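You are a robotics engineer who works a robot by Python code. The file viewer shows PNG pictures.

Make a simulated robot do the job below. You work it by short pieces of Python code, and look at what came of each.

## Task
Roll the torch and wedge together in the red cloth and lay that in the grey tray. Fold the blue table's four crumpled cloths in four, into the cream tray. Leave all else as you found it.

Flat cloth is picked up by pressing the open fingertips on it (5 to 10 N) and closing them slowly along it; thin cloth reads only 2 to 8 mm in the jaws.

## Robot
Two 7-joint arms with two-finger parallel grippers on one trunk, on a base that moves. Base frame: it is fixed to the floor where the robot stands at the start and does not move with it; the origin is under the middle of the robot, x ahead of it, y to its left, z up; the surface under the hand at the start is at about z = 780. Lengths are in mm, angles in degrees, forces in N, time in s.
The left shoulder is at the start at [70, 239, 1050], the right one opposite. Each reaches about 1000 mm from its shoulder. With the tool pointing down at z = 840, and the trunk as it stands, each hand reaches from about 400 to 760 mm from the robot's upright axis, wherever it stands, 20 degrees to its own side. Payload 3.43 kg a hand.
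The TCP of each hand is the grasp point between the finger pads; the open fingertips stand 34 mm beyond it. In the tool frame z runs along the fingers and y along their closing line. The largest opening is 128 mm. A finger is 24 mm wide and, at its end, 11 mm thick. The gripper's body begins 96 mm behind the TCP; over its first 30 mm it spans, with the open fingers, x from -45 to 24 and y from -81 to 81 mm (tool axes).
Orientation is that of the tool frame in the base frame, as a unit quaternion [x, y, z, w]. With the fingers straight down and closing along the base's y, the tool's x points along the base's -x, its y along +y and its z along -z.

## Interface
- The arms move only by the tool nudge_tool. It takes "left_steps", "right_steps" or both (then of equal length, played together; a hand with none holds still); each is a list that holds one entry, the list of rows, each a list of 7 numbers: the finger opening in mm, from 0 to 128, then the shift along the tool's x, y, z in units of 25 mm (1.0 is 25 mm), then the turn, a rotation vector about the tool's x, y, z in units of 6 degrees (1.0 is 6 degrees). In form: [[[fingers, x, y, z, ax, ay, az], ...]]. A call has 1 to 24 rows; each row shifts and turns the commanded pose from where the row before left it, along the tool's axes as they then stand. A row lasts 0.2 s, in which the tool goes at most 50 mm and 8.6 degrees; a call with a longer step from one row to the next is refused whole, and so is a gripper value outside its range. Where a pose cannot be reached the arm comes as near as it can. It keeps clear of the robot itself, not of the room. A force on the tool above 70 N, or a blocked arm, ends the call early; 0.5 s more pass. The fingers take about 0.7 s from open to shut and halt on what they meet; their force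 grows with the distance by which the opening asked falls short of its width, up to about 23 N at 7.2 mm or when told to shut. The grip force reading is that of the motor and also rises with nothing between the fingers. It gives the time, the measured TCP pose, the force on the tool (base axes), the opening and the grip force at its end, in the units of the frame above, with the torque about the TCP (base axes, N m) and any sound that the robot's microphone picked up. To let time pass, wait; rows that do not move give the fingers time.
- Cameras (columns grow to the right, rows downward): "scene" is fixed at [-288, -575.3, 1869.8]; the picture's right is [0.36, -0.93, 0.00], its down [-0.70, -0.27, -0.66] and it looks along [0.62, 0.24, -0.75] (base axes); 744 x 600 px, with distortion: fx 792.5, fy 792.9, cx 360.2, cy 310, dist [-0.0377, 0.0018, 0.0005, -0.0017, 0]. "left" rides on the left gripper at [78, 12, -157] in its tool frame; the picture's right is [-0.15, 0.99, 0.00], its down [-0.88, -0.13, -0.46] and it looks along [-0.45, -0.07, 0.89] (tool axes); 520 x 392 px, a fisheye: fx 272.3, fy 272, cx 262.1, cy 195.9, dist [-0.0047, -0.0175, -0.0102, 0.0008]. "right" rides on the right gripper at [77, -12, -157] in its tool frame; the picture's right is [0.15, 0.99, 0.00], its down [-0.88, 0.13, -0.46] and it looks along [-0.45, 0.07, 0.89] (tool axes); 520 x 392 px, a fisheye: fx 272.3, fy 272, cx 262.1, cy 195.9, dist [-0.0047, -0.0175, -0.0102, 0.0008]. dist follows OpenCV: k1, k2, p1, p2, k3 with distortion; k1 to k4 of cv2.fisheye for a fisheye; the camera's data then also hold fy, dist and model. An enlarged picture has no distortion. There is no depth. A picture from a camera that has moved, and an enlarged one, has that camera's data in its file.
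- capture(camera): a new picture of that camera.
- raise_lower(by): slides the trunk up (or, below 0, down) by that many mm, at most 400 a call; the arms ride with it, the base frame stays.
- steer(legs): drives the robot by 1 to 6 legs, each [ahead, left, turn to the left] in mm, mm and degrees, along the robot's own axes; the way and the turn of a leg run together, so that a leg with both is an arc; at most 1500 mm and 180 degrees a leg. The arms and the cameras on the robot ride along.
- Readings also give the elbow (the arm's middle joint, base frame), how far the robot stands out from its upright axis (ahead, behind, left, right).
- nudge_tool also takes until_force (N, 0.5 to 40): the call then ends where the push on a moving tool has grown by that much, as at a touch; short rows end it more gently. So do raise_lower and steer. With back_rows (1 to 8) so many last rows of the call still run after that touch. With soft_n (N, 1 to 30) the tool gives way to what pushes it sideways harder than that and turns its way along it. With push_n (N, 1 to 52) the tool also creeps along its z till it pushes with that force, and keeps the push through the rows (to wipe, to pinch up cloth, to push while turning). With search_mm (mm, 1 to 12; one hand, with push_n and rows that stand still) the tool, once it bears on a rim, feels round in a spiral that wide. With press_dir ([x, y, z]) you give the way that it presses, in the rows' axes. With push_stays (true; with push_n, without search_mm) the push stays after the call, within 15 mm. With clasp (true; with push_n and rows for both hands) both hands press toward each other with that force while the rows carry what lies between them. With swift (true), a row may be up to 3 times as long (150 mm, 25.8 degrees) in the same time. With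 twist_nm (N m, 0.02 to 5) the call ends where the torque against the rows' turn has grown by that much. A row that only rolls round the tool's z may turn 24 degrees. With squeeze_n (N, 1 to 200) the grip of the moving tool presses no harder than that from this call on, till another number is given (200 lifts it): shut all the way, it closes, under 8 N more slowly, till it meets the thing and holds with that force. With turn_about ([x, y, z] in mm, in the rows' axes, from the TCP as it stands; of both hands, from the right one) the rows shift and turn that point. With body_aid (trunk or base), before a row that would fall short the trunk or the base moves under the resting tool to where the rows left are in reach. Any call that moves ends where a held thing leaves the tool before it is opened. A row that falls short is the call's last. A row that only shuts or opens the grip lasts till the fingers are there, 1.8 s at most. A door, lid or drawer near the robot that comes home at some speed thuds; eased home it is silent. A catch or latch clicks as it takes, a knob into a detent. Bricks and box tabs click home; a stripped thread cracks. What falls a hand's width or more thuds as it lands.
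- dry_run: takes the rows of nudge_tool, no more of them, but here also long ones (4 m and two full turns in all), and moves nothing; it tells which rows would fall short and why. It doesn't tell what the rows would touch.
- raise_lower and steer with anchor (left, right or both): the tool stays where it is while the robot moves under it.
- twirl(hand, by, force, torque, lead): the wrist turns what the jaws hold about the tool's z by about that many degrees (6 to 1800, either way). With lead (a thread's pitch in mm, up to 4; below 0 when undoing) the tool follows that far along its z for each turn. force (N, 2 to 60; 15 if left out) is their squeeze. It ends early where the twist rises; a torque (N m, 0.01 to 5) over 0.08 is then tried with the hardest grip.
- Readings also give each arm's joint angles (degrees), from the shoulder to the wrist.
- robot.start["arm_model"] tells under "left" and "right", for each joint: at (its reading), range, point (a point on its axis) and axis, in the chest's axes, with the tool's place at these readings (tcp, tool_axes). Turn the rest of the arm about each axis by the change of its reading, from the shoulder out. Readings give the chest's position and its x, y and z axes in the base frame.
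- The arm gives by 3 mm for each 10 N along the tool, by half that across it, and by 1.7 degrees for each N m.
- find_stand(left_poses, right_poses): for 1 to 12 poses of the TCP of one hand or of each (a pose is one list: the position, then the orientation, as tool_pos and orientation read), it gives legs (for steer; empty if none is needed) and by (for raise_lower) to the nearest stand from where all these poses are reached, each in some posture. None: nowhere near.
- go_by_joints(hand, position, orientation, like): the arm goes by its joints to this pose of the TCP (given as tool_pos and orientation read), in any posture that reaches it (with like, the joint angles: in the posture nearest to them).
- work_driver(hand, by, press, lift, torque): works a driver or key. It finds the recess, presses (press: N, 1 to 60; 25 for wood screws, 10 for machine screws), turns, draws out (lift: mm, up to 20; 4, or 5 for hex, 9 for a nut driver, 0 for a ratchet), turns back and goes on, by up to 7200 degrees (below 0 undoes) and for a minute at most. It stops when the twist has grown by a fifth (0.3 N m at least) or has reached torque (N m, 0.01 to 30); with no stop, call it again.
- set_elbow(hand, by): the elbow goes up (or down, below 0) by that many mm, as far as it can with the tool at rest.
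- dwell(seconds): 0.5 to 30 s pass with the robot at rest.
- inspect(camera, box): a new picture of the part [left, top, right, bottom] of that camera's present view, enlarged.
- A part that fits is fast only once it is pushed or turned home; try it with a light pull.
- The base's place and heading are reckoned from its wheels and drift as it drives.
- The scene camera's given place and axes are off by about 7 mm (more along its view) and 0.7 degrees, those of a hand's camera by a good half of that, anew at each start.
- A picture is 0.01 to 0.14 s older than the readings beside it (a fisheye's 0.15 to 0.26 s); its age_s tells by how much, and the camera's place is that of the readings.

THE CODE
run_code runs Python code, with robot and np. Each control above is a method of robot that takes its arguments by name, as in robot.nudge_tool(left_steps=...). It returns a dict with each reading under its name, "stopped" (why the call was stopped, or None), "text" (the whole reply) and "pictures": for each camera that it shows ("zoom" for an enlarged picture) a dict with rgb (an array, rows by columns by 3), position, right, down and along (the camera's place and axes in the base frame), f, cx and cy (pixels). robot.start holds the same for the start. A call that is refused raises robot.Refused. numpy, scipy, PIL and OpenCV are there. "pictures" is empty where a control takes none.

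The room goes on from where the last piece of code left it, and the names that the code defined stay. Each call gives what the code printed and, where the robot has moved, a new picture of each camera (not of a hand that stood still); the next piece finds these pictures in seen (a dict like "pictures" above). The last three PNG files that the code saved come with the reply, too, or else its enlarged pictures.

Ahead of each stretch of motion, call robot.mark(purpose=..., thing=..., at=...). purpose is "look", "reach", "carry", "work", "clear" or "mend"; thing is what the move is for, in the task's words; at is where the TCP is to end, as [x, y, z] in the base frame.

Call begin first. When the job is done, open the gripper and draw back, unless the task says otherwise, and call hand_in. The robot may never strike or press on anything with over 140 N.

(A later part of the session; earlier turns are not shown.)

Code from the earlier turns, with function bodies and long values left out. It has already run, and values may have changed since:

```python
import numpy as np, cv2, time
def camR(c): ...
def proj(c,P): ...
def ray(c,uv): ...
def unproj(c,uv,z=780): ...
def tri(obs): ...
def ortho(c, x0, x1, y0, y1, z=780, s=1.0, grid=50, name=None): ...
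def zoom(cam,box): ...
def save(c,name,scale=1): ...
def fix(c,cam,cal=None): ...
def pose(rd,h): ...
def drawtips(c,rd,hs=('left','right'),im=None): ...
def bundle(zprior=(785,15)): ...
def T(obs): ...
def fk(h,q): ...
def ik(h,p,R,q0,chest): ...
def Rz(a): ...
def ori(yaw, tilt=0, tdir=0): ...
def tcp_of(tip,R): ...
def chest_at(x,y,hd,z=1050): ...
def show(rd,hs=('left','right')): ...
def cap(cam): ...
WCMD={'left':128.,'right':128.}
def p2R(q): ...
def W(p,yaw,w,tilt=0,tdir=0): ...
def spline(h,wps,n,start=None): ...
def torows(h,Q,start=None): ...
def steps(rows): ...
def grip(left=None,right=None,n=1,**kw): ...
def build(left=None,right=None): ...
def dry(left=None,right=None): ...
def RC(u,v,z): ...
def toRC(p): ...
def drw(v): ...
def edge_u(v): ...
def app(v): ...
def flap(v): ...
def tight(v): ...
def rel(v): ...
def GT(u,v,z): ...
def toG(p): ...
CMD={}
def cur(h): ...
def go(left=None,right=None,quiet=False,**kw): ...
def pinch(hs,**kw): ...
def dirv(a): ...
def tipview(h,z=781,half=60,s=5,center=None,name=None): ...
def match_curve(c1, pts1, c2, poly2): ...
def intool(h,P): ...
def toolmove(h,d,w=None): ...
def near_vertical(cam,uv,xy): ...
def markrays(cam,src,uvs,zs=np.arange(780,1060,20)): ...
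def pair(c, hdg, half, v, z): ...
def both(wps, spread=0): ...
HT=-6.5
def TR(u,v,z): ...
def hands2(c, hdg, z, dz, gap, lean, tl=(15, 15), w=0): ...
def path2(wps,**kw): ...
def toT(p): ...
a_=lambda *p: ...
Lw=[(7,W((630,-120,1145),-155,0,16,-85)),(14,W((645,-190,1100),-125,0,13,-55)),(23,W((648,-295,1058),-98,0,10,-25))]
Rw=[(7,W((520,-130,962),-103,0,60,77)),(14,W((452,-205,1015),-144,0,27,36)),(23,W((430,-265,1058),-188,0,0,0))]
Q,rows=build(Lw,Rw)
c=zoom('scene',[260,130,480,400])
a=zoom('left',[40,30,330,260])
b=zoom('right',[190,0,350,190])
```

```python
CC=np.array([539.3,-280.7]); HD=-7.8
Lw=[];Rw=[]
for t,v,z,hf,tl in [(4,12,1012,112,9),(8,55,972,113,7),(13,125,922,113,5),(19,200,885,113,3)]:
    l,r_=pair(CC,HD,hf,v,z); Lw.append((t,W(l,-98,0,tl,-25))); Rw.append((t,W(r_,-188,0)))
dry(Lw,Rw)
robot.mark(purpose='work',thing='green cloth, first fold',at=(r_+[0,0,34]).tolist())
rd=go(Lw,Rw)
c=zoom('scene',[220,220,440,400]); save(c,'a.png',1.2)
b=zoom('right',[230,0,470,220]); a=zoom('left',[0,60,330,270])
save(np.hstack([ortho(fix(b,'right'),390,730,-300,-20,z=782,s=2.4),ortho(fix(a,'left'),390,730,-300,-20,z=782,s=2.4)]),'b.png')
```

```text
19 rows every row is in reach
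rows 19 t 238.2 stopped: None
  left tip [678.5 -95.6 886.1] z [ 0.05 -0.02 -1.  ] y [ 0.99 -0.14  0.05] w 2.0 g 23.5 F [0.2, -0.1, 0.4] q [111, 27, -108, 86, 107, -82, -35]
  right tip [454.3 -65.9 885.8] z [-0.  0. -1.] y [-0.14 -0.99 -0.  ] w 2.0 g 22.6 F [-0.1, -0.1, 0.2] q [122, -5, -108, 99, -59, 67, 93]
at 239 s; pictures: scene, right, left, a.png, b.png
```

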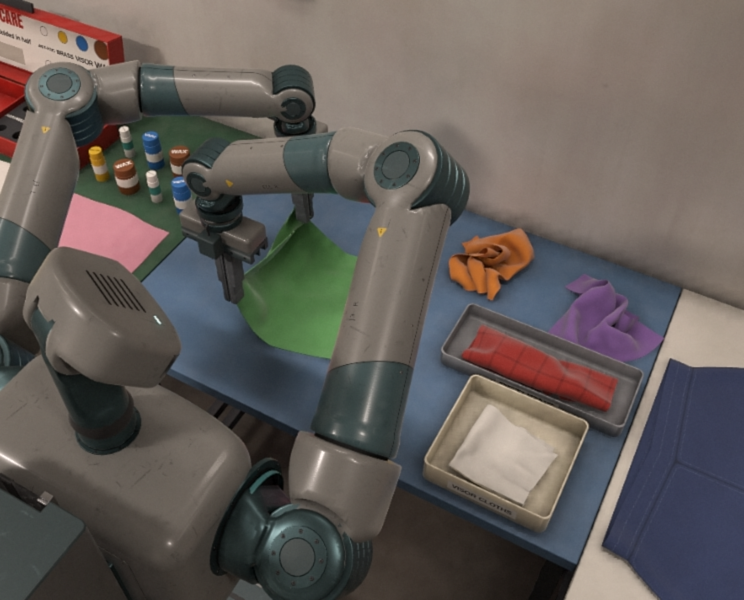

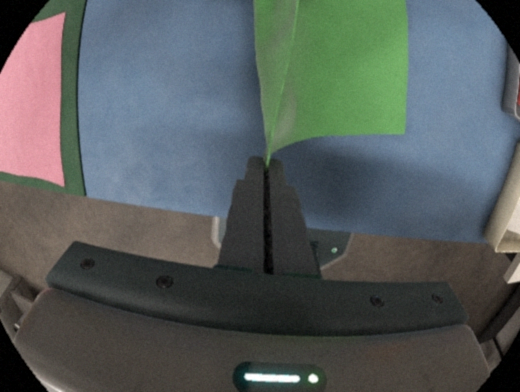

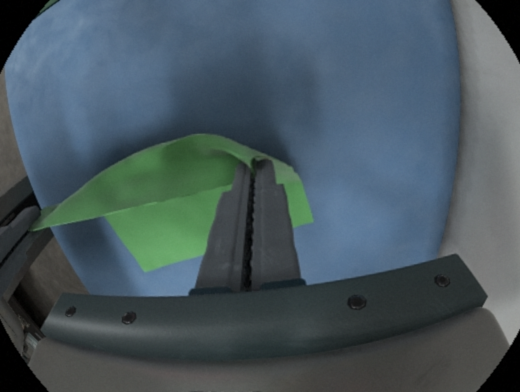

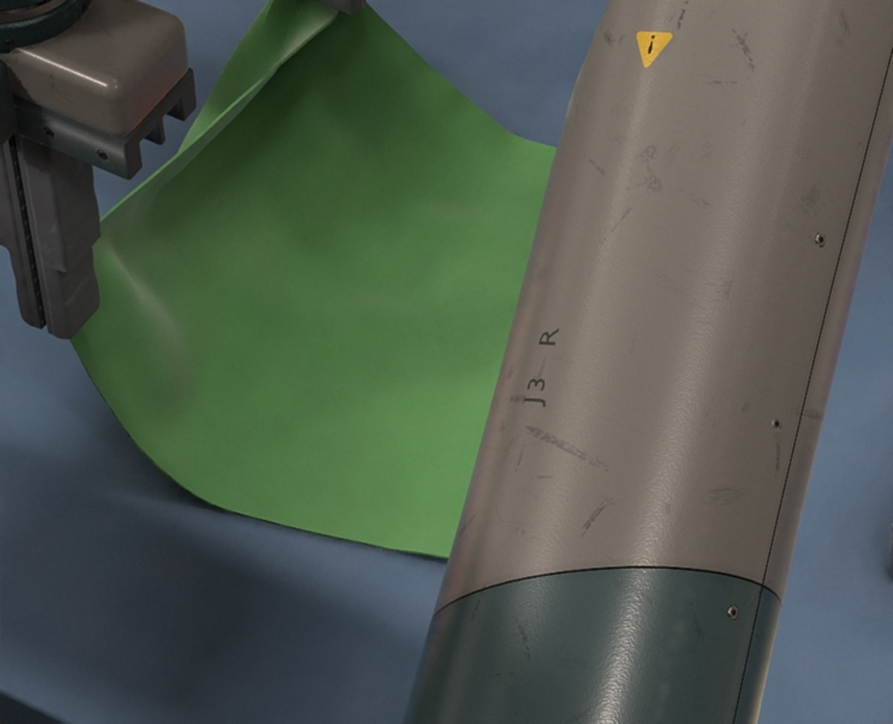

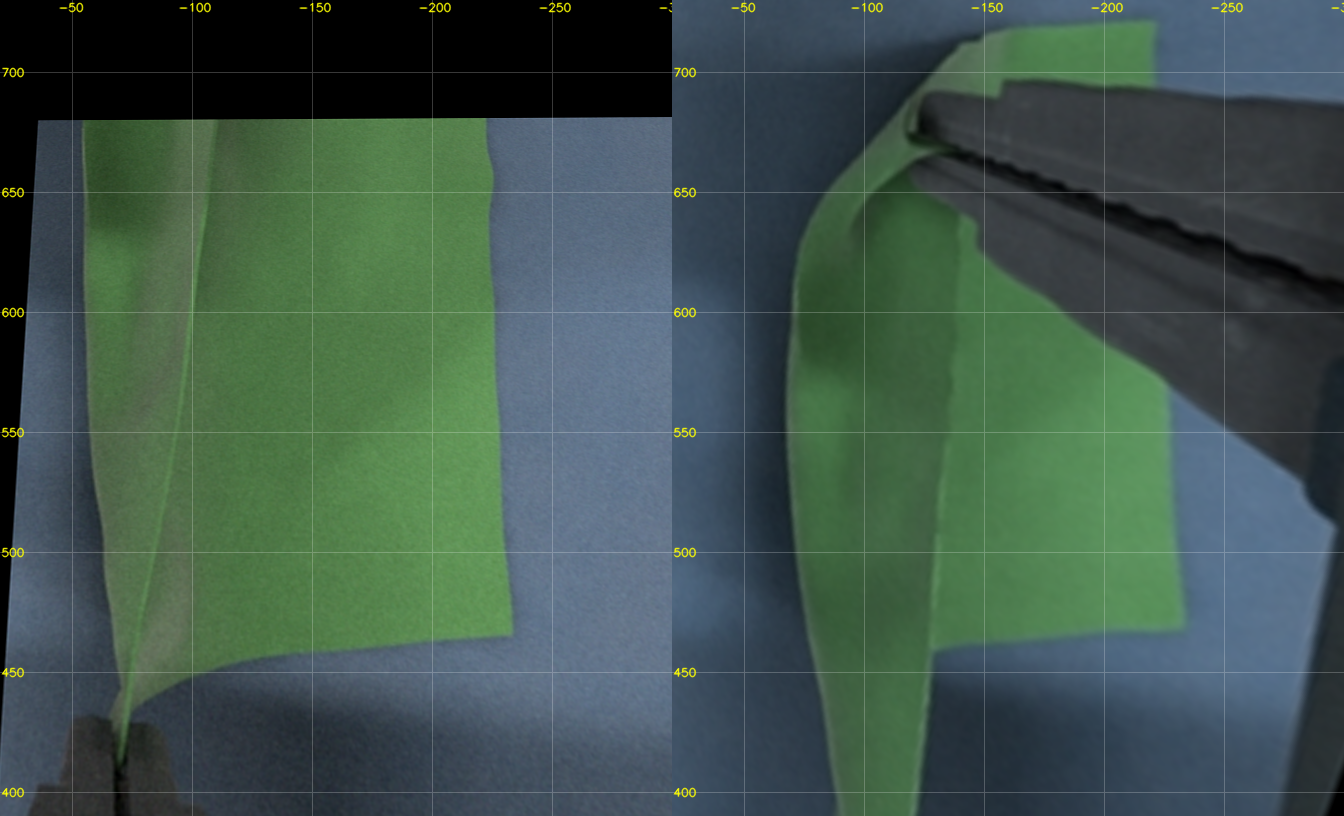

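```python
TLf=np.array([699,-209.,0]); TRf=np.array([469,-209.5,0]); vv=dirv(92.7)
Lw=[(5,W(TLf+100*vv+[-5,0,890],-92,0,0)),(10,W(TLf+52*vv+[0,0,846],-87.3,0,4,182.7)),(15,W(TLf+15*vv+[0,0,808],-87.3,0,10,182.7))]
Rw=[(5,W(TRf+98*vv+[-3,0,882],-182,0,5,92.7)),(10,W(TRf+50*vv+[0,0,842],-177.3,0,17,92.7)),(15,W(TRf+15*vv+[0,0,808],-177.3,0,27,92.7))]
dry(Lw,Rw)
rd=go(Lw,Rw)
c=zoom('scene',[240,230,440,400]); save(c,'a.png',1.2)
b=zoom('right',[120,0,380,220]); a=zoom('left',[60,20,360,260]); save(b,'b.png',1.6); save(a,'c.png',1.6)
```

```text
15 rows every row is in reach
rows 15 t 243.0 stopped: None
  left tip [ 698.4 -194.3  808.4] z [-0.18 -0.01 -0.98] y [ 0.98  0.04 -0.18] w 2.0 g 23.0 F [-0.9, -0.4, -0.2] q [99, 9, -107, 56, 114, -88, -36]
  right tip [ 469.  -194.9  807.2] z [-0.02  0.45 -0.89] y [ 0.04 -0.89 -0.45] w 2.0 g 22.9 F [0.0, -0.7, 0.4] q [107, 28, -112, 119, -76, 45, 73]
at 243 s; pictures: scene, right, left, a.png, b.png, c.png
```

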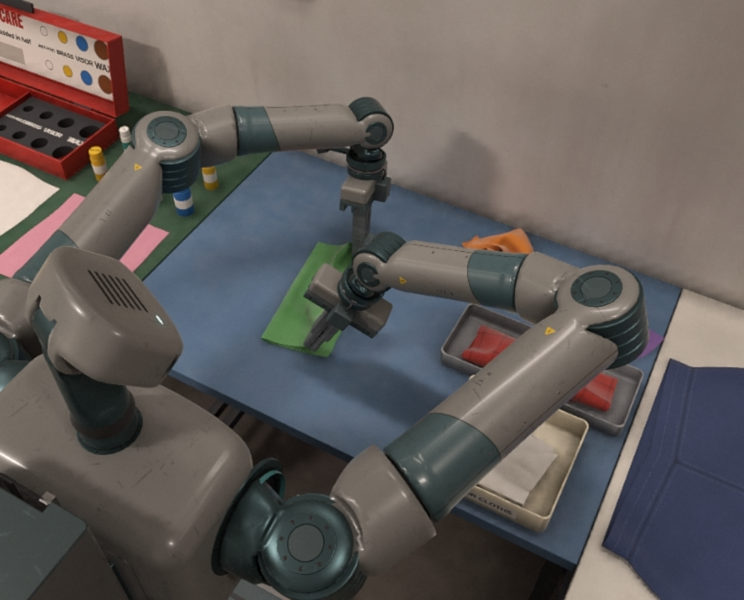

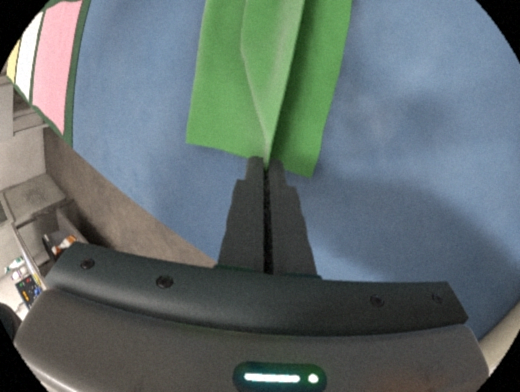

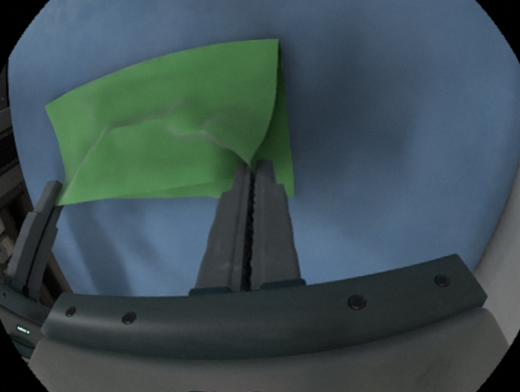

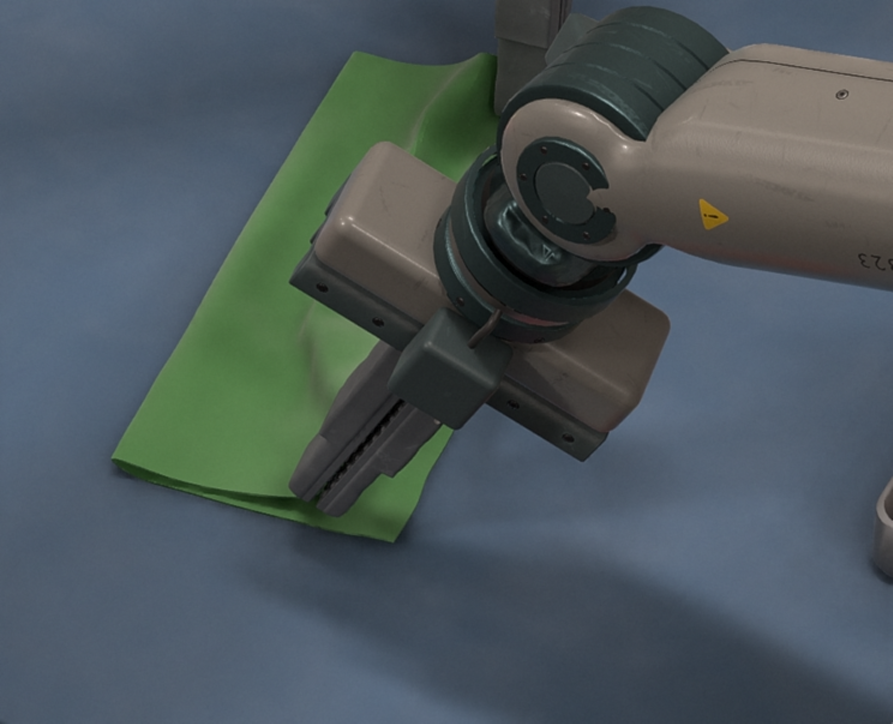

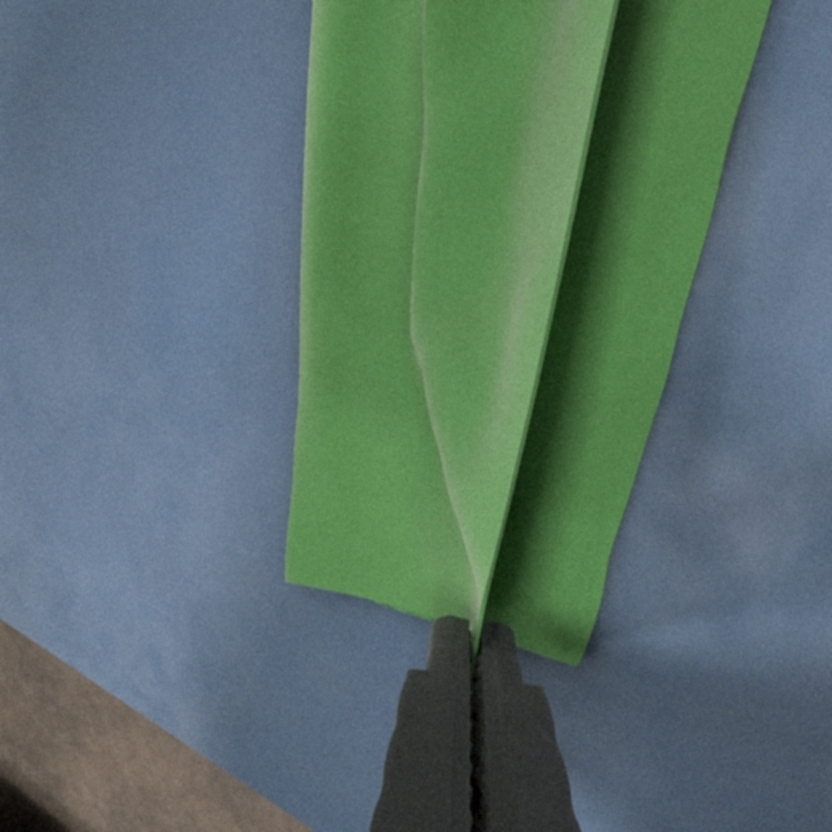

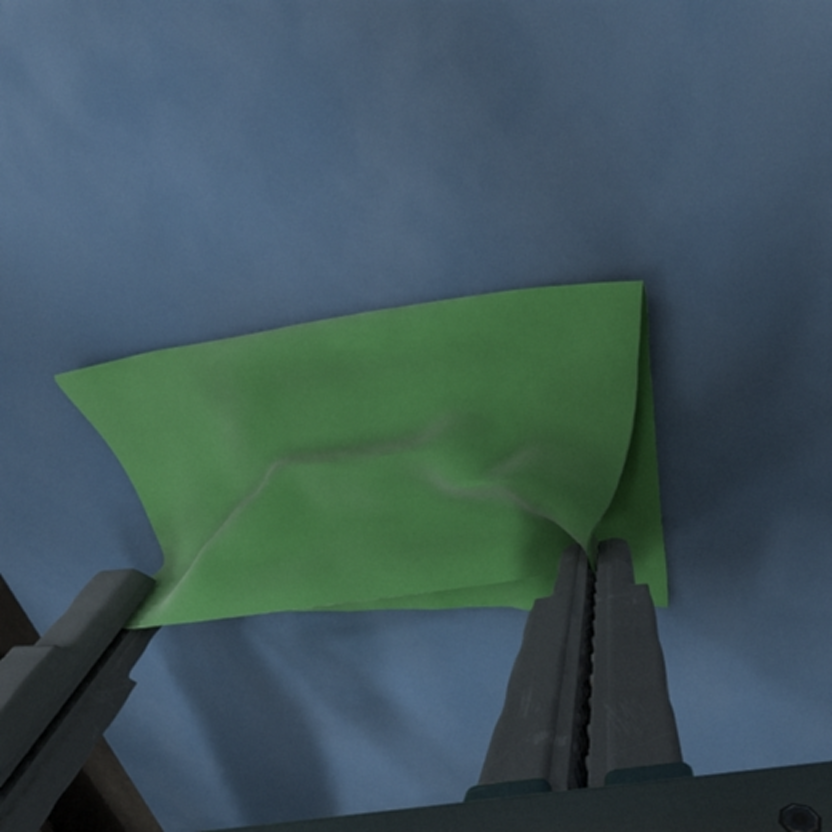

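```python
rr=fix(b,'right'); ll=fix(a,'left'); k=1/1.6
print('lower edge',unproj(rr,a_((581,664),(612,540),(665,385),(720,180),(770,5))*k,782).round(1),unproj(ll,a_((668,606))*k,782).round(1))
print('fold',unproj(rr,a_((286,581),(298,400),(304,200),(312,5))*k,785).round(1), unproj(ll,a_((55,376),(300,323),(500,292),(643,281))*k,785).round(1))
print('foot of the slack',unproj(rr,a_((450,500),(412,335),(424,120))*k,788).round(1))
print('top edge',match_curve(ll,a_((200,620),(320,606),(430,593),(510,582))*k,rr,a_((478,645),(515,480),(565,250),(618,5),(660,-200),(700,-420))*k))
```

```text
lower edge [[ 468.2 -225.6  782. ]
 [ 510.1 -223.8  782. ]
 [ 553.6 -225.8  782. ]
 [ 598.2 -224.4  782. ]
 [ 628.6 -224.   782. ]] [ 723.7 -224.8  782. ]
fold [[ 460.1 -100.4  785. ]
 [ 527.6 -101.9  785. ]
 [ 584.6 -100.3  785. ]
 [ 628.5  -99.8  785. ]] [[ 459.1 -103.2  785. ]
 [ 589.1  -97.1  785. ]
 [ 671.6  -96.8  785. ]
 [ 722.   -99.7  785. ]]
foot of the slack [[ 509.4 -169.5  788. ]
 [ 553.8 -147.3  788. ]
 [ 604.3 -142.7  788. ]]
top edge [[ 520.7 -205.3  825.4    0.1]
 [ 578.2 -202.9  818.5    0.1]
 [ 627.7 -200.7  812.4    0. ]
 [ 662.5 -198.3  808.7    0. ]]
at 243 s; pictures: none, as the robot has not moved
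```

```python
Lw=[(4,W((701,-212,790),-89,0,14,180)),(5,W((702,-212,790),-89,8,14,180)),(7,W((710,-212,793),-89,22,14,180)),(9,W((722,-211,798),-89,24,12,180)),(12,W((712,-195,828),-90,34,8,-150)),(20,W((596,-114,830),-90,56,12,-90))]
Rw=[(4,W((471,-203,793),-179,0,30,90)),(5,W((471,-204,793),-179,8,30,90)),(7,W((471,-212,797),-179,22,28,90)),(9,W((471,-224,802),-175,24,25,90)),(12,W((485,-236,832),-155,34,21,90)),(20,W((590,-214,832),-90,56,16,90))]
dry(Lw,Rw)
robot.mark(purpose='work',thing='green cloth, first fold',at=[471,-220,822])
rd=go(Lw,Rw)
c=zoom('scene',[240,220,440,400]); save(c,'a.png',1.2)
b=zoom('right',[60,0,460,260]); a=zoom('left',[60,20,460,280])
save(np.hstack([ortho(fix(b,'right'),430,760,-280,-50,z=785,s=2.4),ortho(fix(a,'left'),430,760,-280,-50,z=785,s=2.4)]),'b.png')
```

```text
24 rows every row is in reach
rows 24 t 249.2 stopped: None
  left tip [ 594.8 -114.5  829.3] z [ 0.   -0.21 -0.98] y [1. 0. 0.] w 56.0 g 0.0 F [0.5, -0.6, -0.9] q [108, 36, -108, 105, 105, -68, -18]
  right tip [ 590.1 -213.6  832.3] z [-0.    0.28 -0.96] y [ 1. -0. -0.] w 56.0 g 0.0 F [-0.9, -0.1, 0.7] q [102, 21, -100, 94, -72, 69, -28]
at 249 s; pictures: scene, right, left, a.png, b.png
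```

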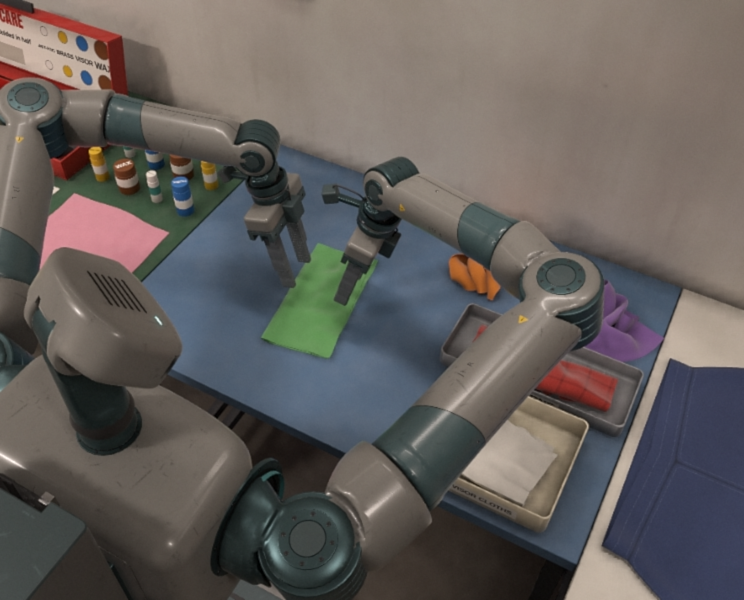

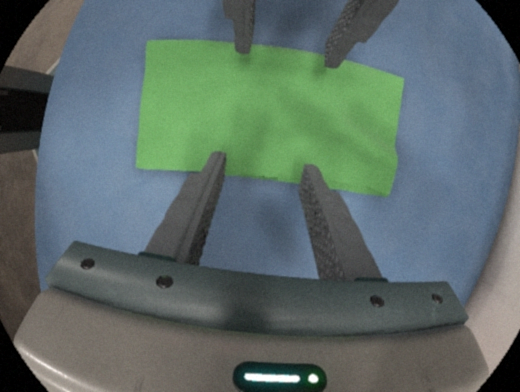

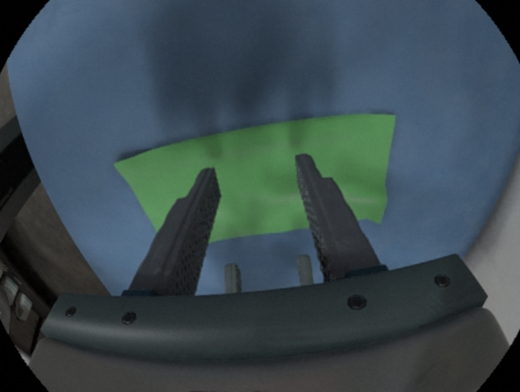

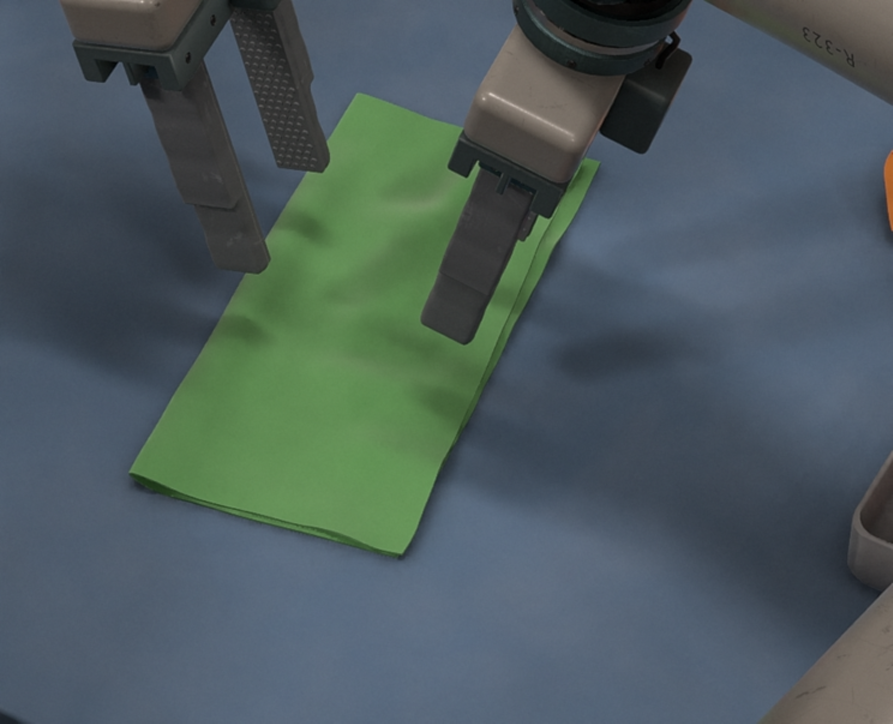

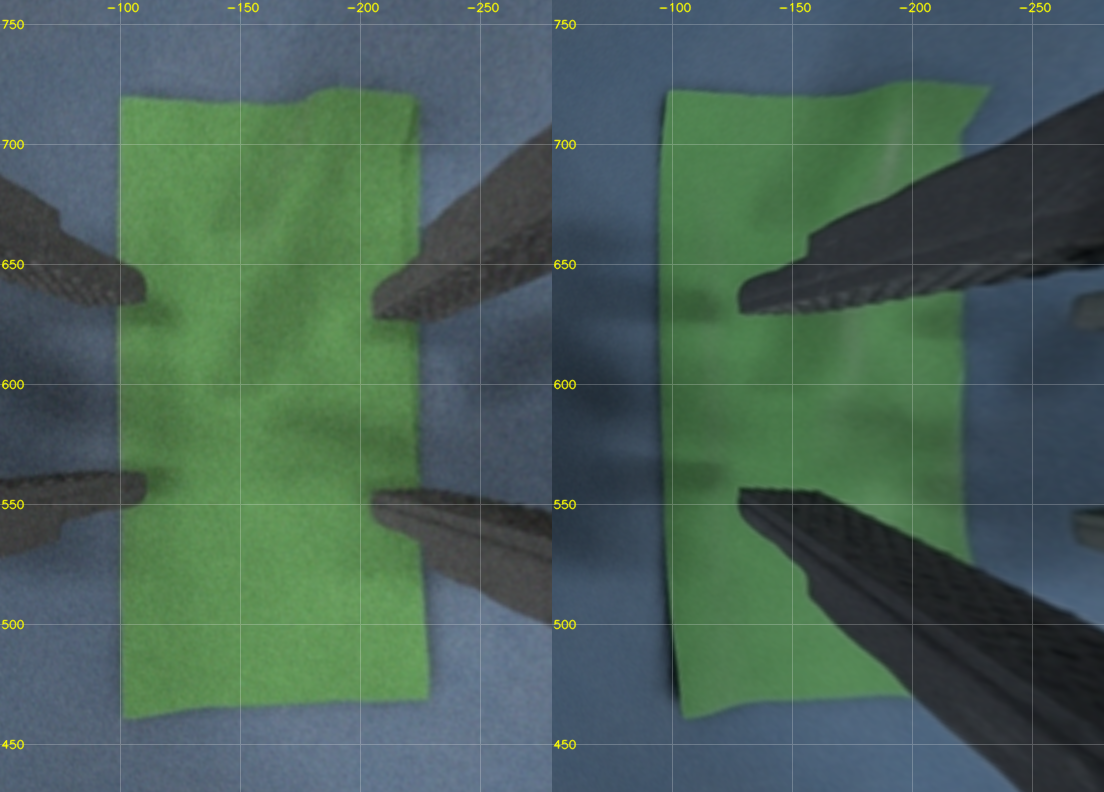

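```python
Lw=[(7,W((591.8,-120,790),-88.5,56,13,-88.5))]
Rw=[(7,W((594.3,-201,790),-88.5,56,14,91.5))]
dry(Lw,Rw)
robot.mark(purpose='reach',thing='middle of the folded green cloth',at=[594,-209,821])
rd=go(Lw,Rw,quiet=True)
rd=pinch(['left','right'],pre=3,step=4.5,push=9)
c=zoom('scene',[260,240,390,370]); save(c,'a.png',1.2)
b=zoom('right',[130,30,410,250]); save(b,'b.png',1.5)
```

```text
7 rows every row is in reach
t 255.4 stopped: None
  left tip [ 592.  -123.6  784.5] z [ 0.01 -0.22 -0.97] y [1.   0.03 0.  ] w 4.0 g 23.3 F [1.5, -0.4, 9.5] q [103, 35, -109, 106, 100, -64, -14]
  right tip [ 593.6 -198.6  785. ] z [-0.    0.24 -0.97] y [1.   0.03 0.  ] w 4.8 g 22.9 F [-0.7, -1.3, 8.5] q [99, 17, -103, 92, -76, 66, -28]
at 255 s; pictures: scene, right, left, a.png, b.png
```

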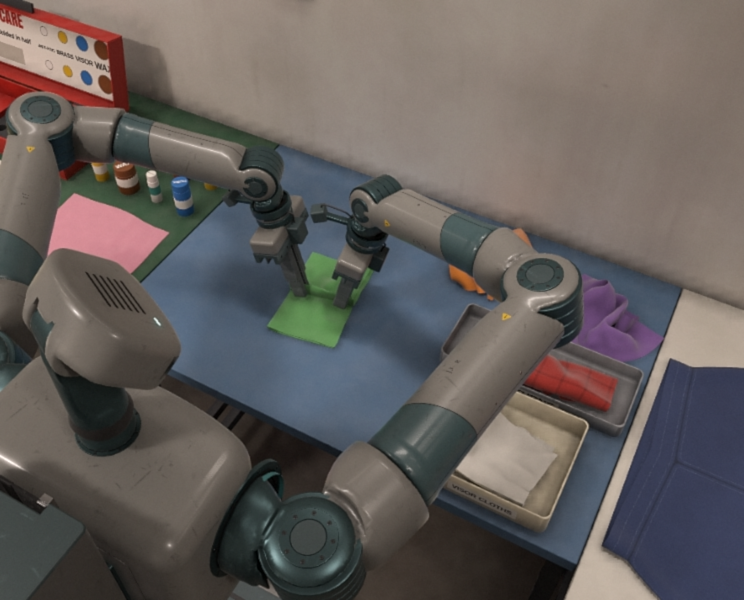

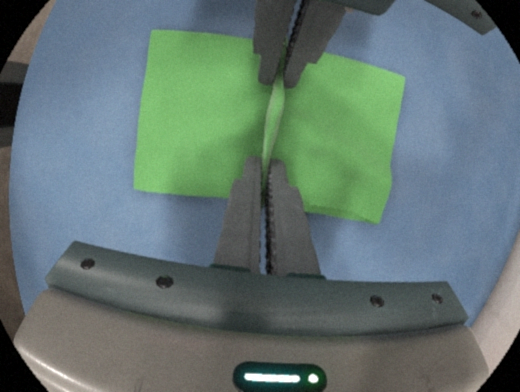

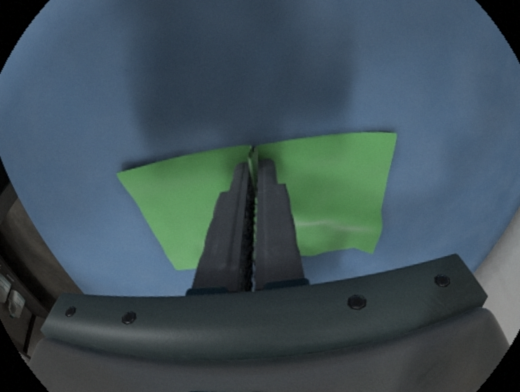

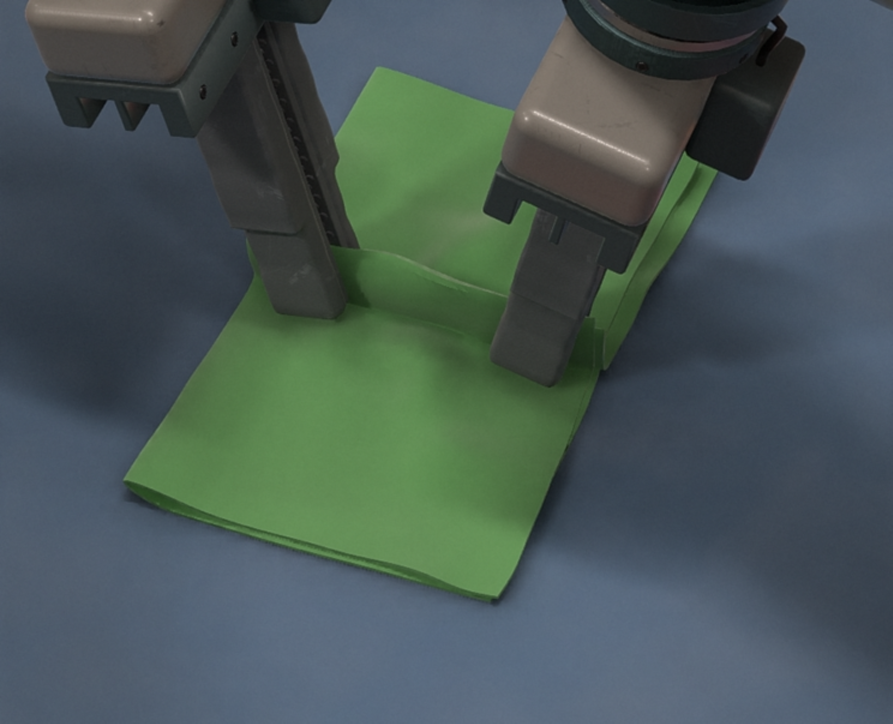

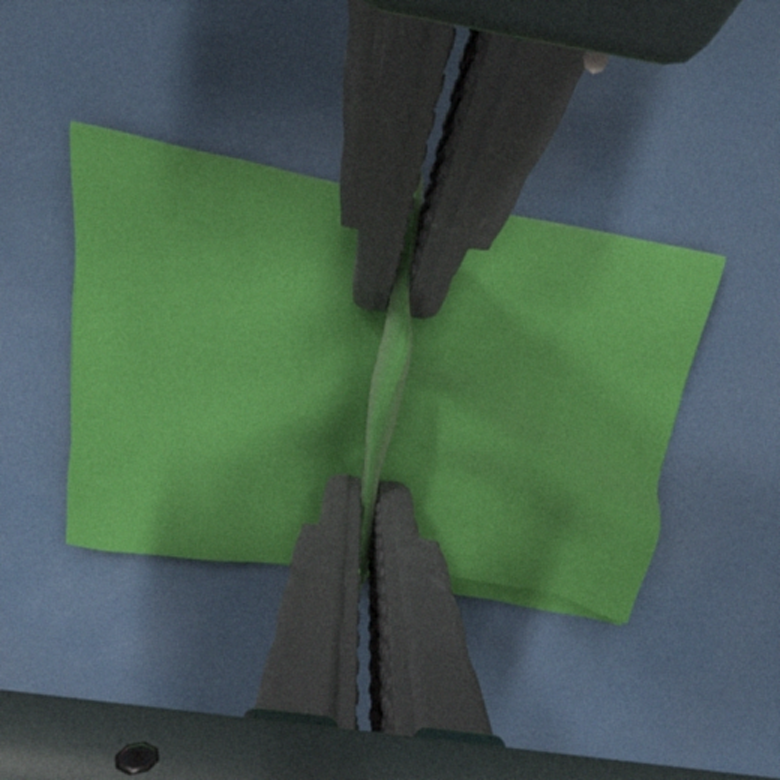

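```python
KW=dict(dz=0,gap=74.5,tl=(14,14))
Lw,Rw=path2([(7,(593,-163),1.2,895,0),(12,(570,-290),-2,945,-3),(17,TR(125,70,0),HT,950,-8),(22,TR(124,0,0),HT,945,-12)],**KW)
dry(Lw,Rw)
robot.mark(purpose='carry',thing='green cloth, to the cream tray',at=TR(-55,-40,840).tolist())
rd=go(Lw,Rw); time.sleep(0.7)
c=zoom('scene',[440,270,620,450]); save(c,'a.png',1.2)
b=zoom('right',[140,40,400,240]); save(b,'b.png',1.4); a=zoom('left',[140,40,400,240]); save(a,'c.png',1.4)
```

```text
24 rows every row is in reach
rows 24 t 261.6 stopped: None
  left tip [ 516.1 -533.9  943.5] z [ 0.17 -0.27 -0.95] y [ 0.97 -0.11  0.2 ] w 4.0 g 23.4 F [1.2, -0.1, -0.6] q [114, -16, -98, 69, 107, -70, -6]
  right tip [ 507.3 -609.1  944.9] z [ 0.23  0.21 -0.95] y [ 0.97 -0.11  0.21] w 4.8 g 23.5 F [-0.2, 0.3, 0.4] q [114, 68, -97, 107, -74, 84, -53]
at 262 s; pictures: scene, right, left, a.png, b.png, c.png
```

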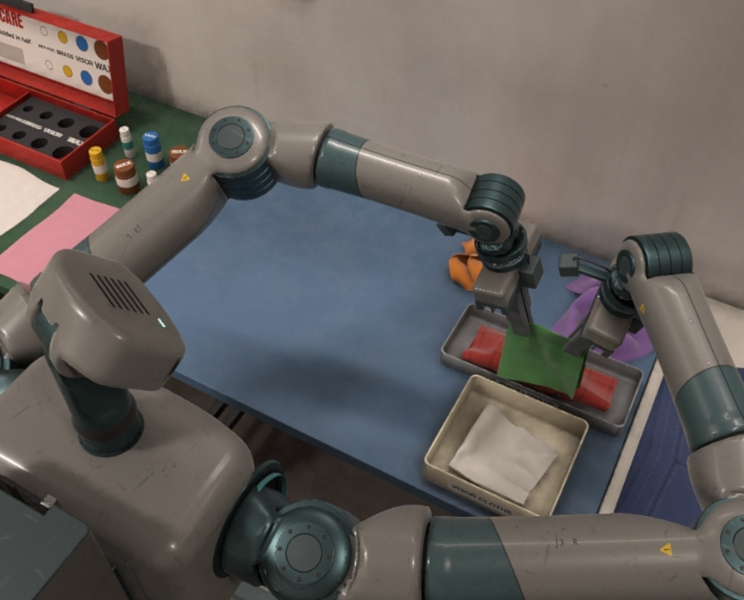

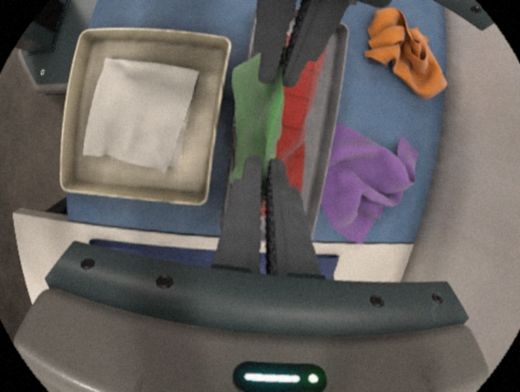

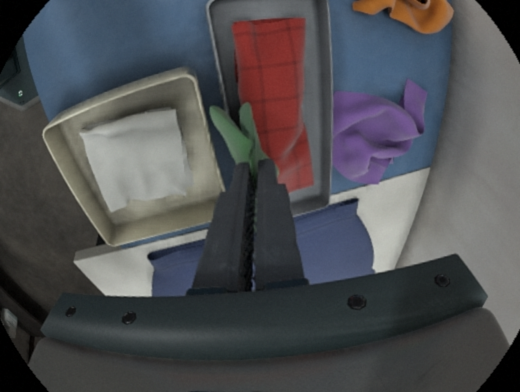

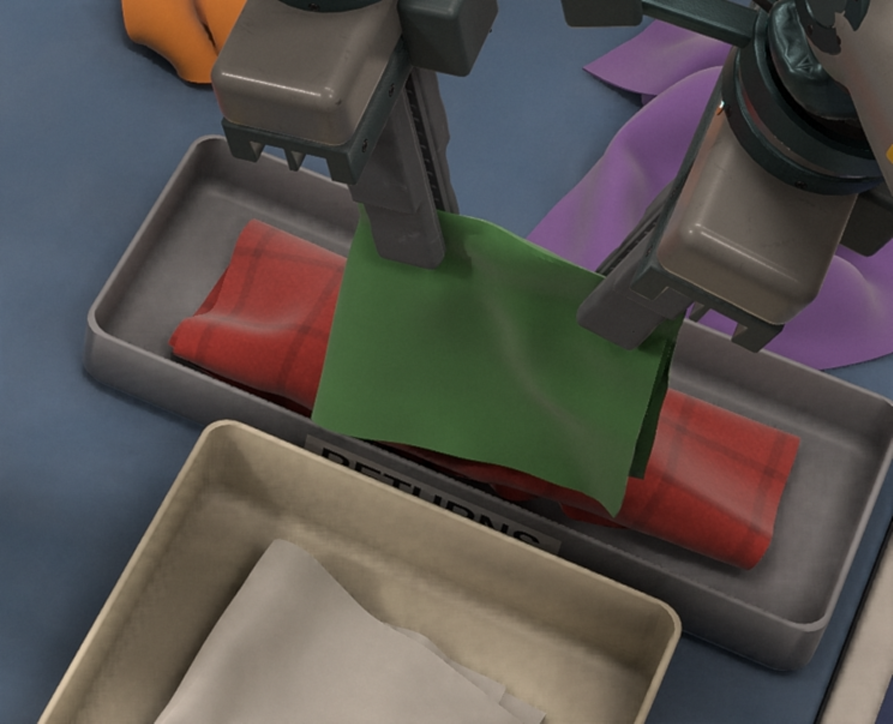

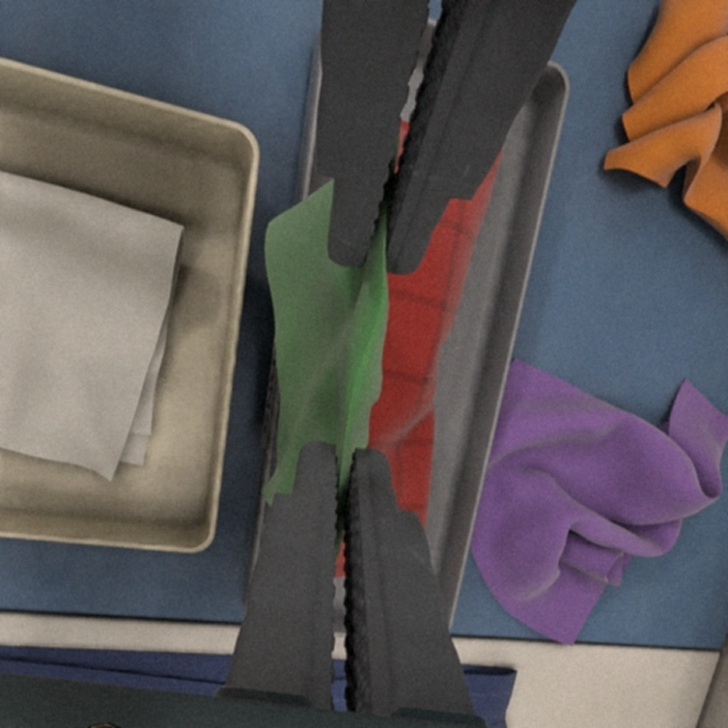

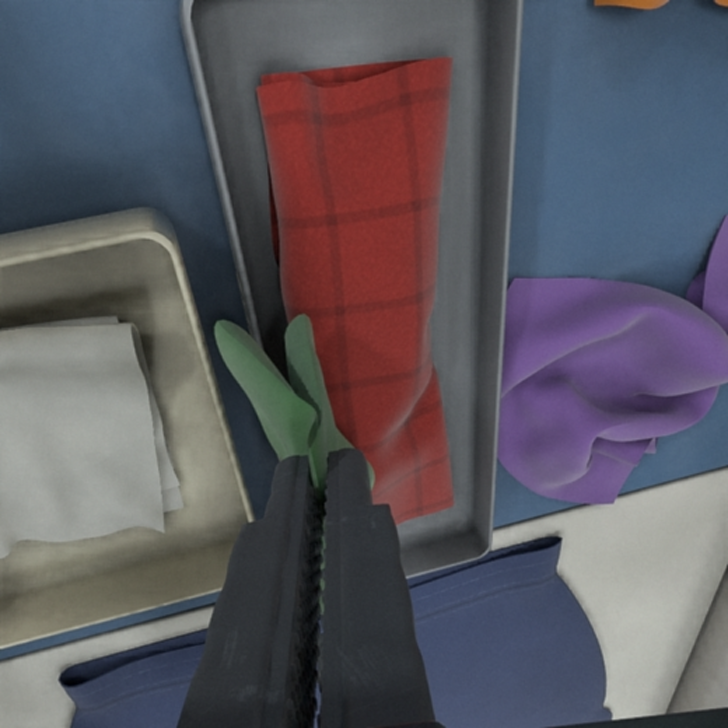

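```python
P,e=tri([(fix(c,'scene'),a_(314,418)/1.2),(fix(b,'right'),a_(268,226)/1.4),(fix(a,'left'),a_(221,324)/1.4)]); print(toT(P),e)
Lw,Rw=path2([(3,TR(122,0,0),HT,924,-12),(8,TR(75,0,0),HT,906,-16),(13,TR(28,0,0),HT,870,-22),(18,TR(-10,0,0),HT,836,-26),(23,TR(-40,0,0),HT,816,-28)],**KW)
dry(Lw,Rw)
rd=go(Lw,Rw)
c=zoom('scene',[410,350,610,540]); save(c,'a.png',1.2)
b=zoom('right',[140,40,440,260]); save(b,'b.png',1.4); a=zoom('left',[140,40,440,260]); save(a,'c.png',1.4)
```

```text
[[105.7  58.3 837.9]] [1.7, 3.3, 2.7]
23 rows right hand would fall short: row 22 (row 22: joint 4 at its end (1 is at the shoulder); short by 7.0 mm and 0.0 degrees; the last pose is in reach with the trunk moved by -100.0 mm; with body_aid the robot looks for a place from which the rows are in reach)
rows 23 t 267.8 stopped: None
  left tip [ 355.6 -516.8  818.1] z [ 0.43 -0.29 -0.86] y [ 0.88 -0.1   0.47] w 4.0 g 22.6 F [2.7, -1.0, -1.0] q [94, -22, -93, 104, 62, -90, 34]
  right tip [ 353.  -591.4  820.8] z [ 0.47  0.2  -0.86] y [ 0.88 -0.1   0.46] w 4.4 g 23.5 F [0.9, -0.4, -0.4] q [107, 99, -105, 144, -98, 64, -47]
  !! left off by [ 3.1 -0.4  2.1]
  !! right off by [ 9.  -0.9  4.8]
at 268 s; pictures: scene, right, left, a.png, b.png, c.png
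```

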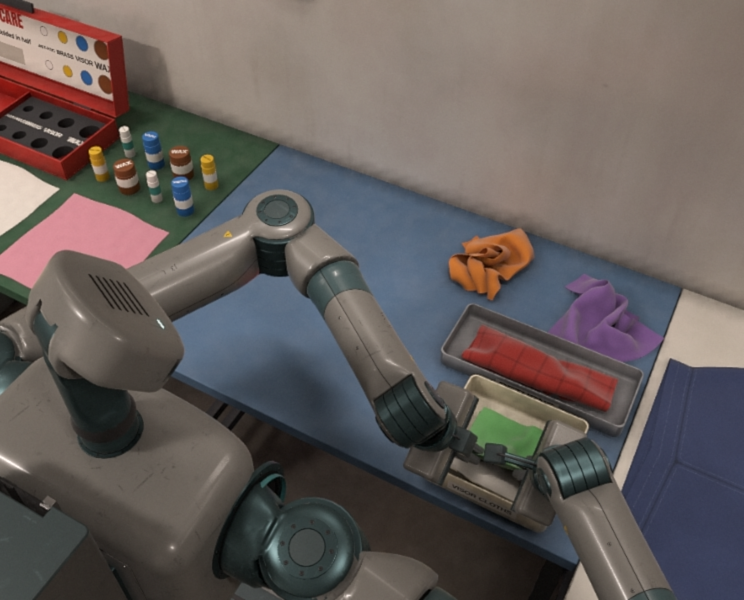

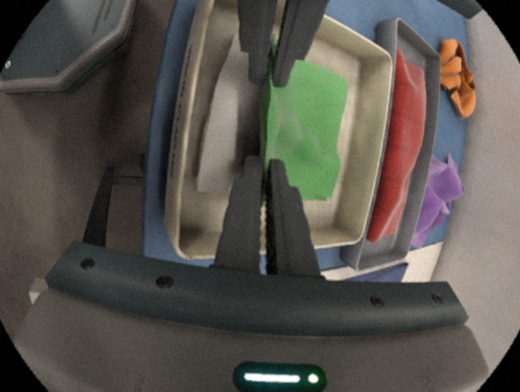

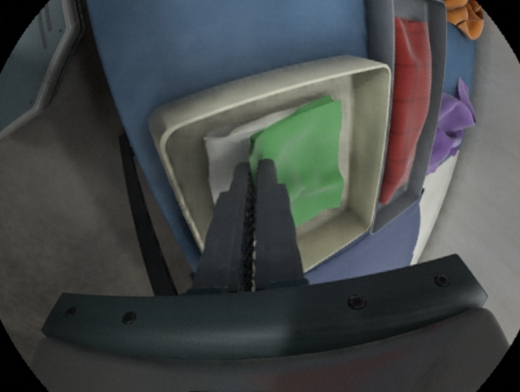

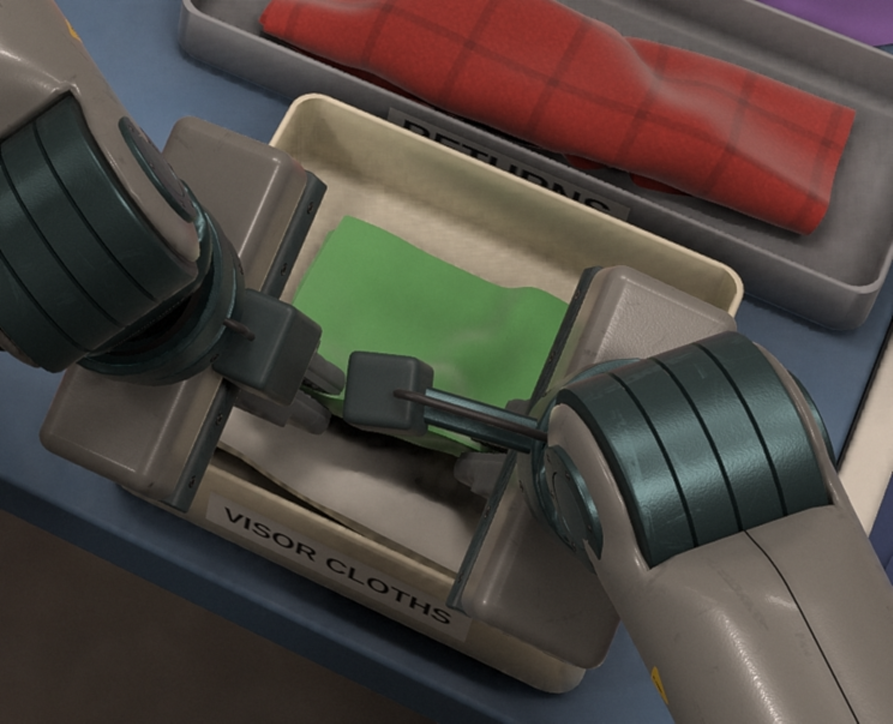

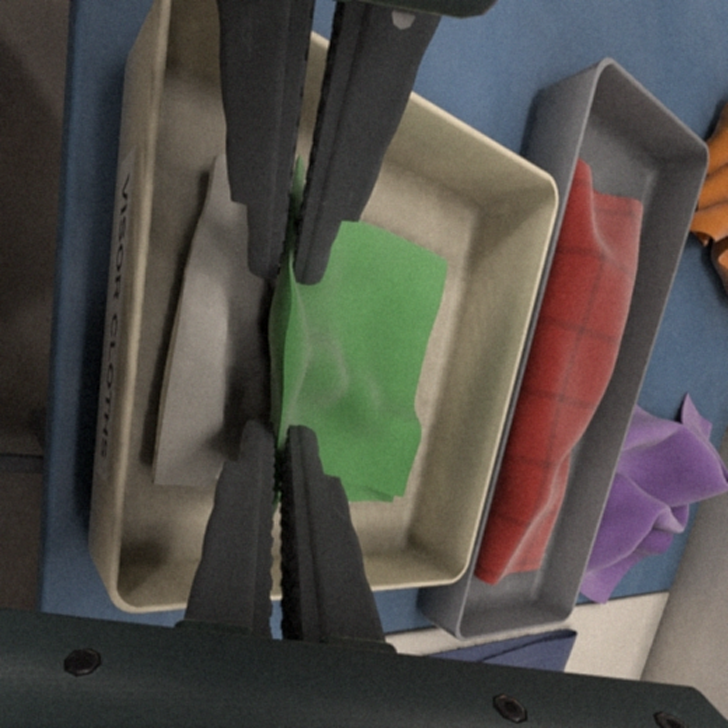

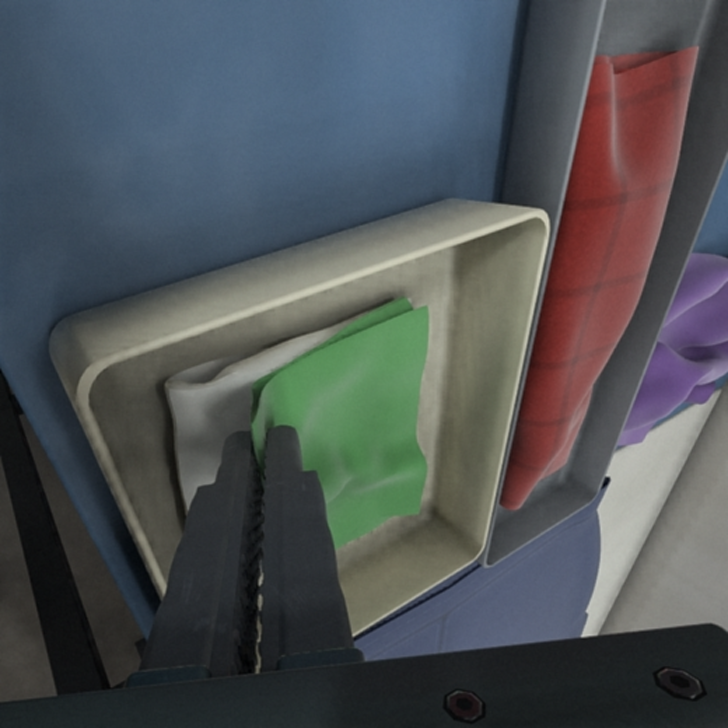

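```python
Lw,Rw=path2([(3,TR(-41,0,0),HT,818,-23,dict(w=20)),(7,TR(-55,0,0),HT,819,-12,dict(w=22)),(11,TR(-50,2,0),HT,880,-6,dict(w=24,gap=92))],**KW)
Lw+=[(16,W((450,-340,915),-85,26,12,-70)),(24,W((560,-30,915),-50,28,0,-30))]
Rw+=[(16,W((450,-560,905),-80,26,8,60)),(24,W((690,-440,890),-35,30,14,0))]
_c=cur
def cur(h): return np.r_[CMD[h][:6],WCMD[h]]
dry(Lw,Rw)
robot.mark(purpose='clear',thing='green cloth',at=[682,-440,923])
Q_,rows_=build(Lw,Rw)
try: rd=go(Lw,Rw)
finally: cur=_c
print(cur('left').round(1),cur('right').round(1))
c=zoom('scene',[410,360,610,540]); save(c,'a.png',1.2)
O2=zoom('right',[190,130,380,280]); save(O2,'b.png',1.7)
```

```text
25 rows every row is in reach
rows 25 t 275.2 stopped: None
  left tip [565.  -30.4 918.8] z [-0.  0. -1.] y [ 0.77  0.64 -0.  ] w 28.4 g 0.1 F [0.0, 0.2, -0.1] q [100, 40, -81, 108, 102, -102, 26]
  right tip [ 700.2 -440.1  892.9] z [ 0.23  0.01 -0.97] y [0.56 0.82 0.14] w 28.4 g 0.0 F [-0.6, 0.0, 0.4] q [104, 32, -97, 83, -87, 82, -101]
  !! left off by [-207.5 -486.5  -99. ]
  !! right off by [-346.  -150.5  -74. ]
[565.  -30.4 918.8 -50.3  -0.3   0.2  28. ] [ 700.2 -440.1  892.9  -35.    13.2    0.5   30. ]
at 275 s; pictures: scene, right, left, a.png, b.png
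```

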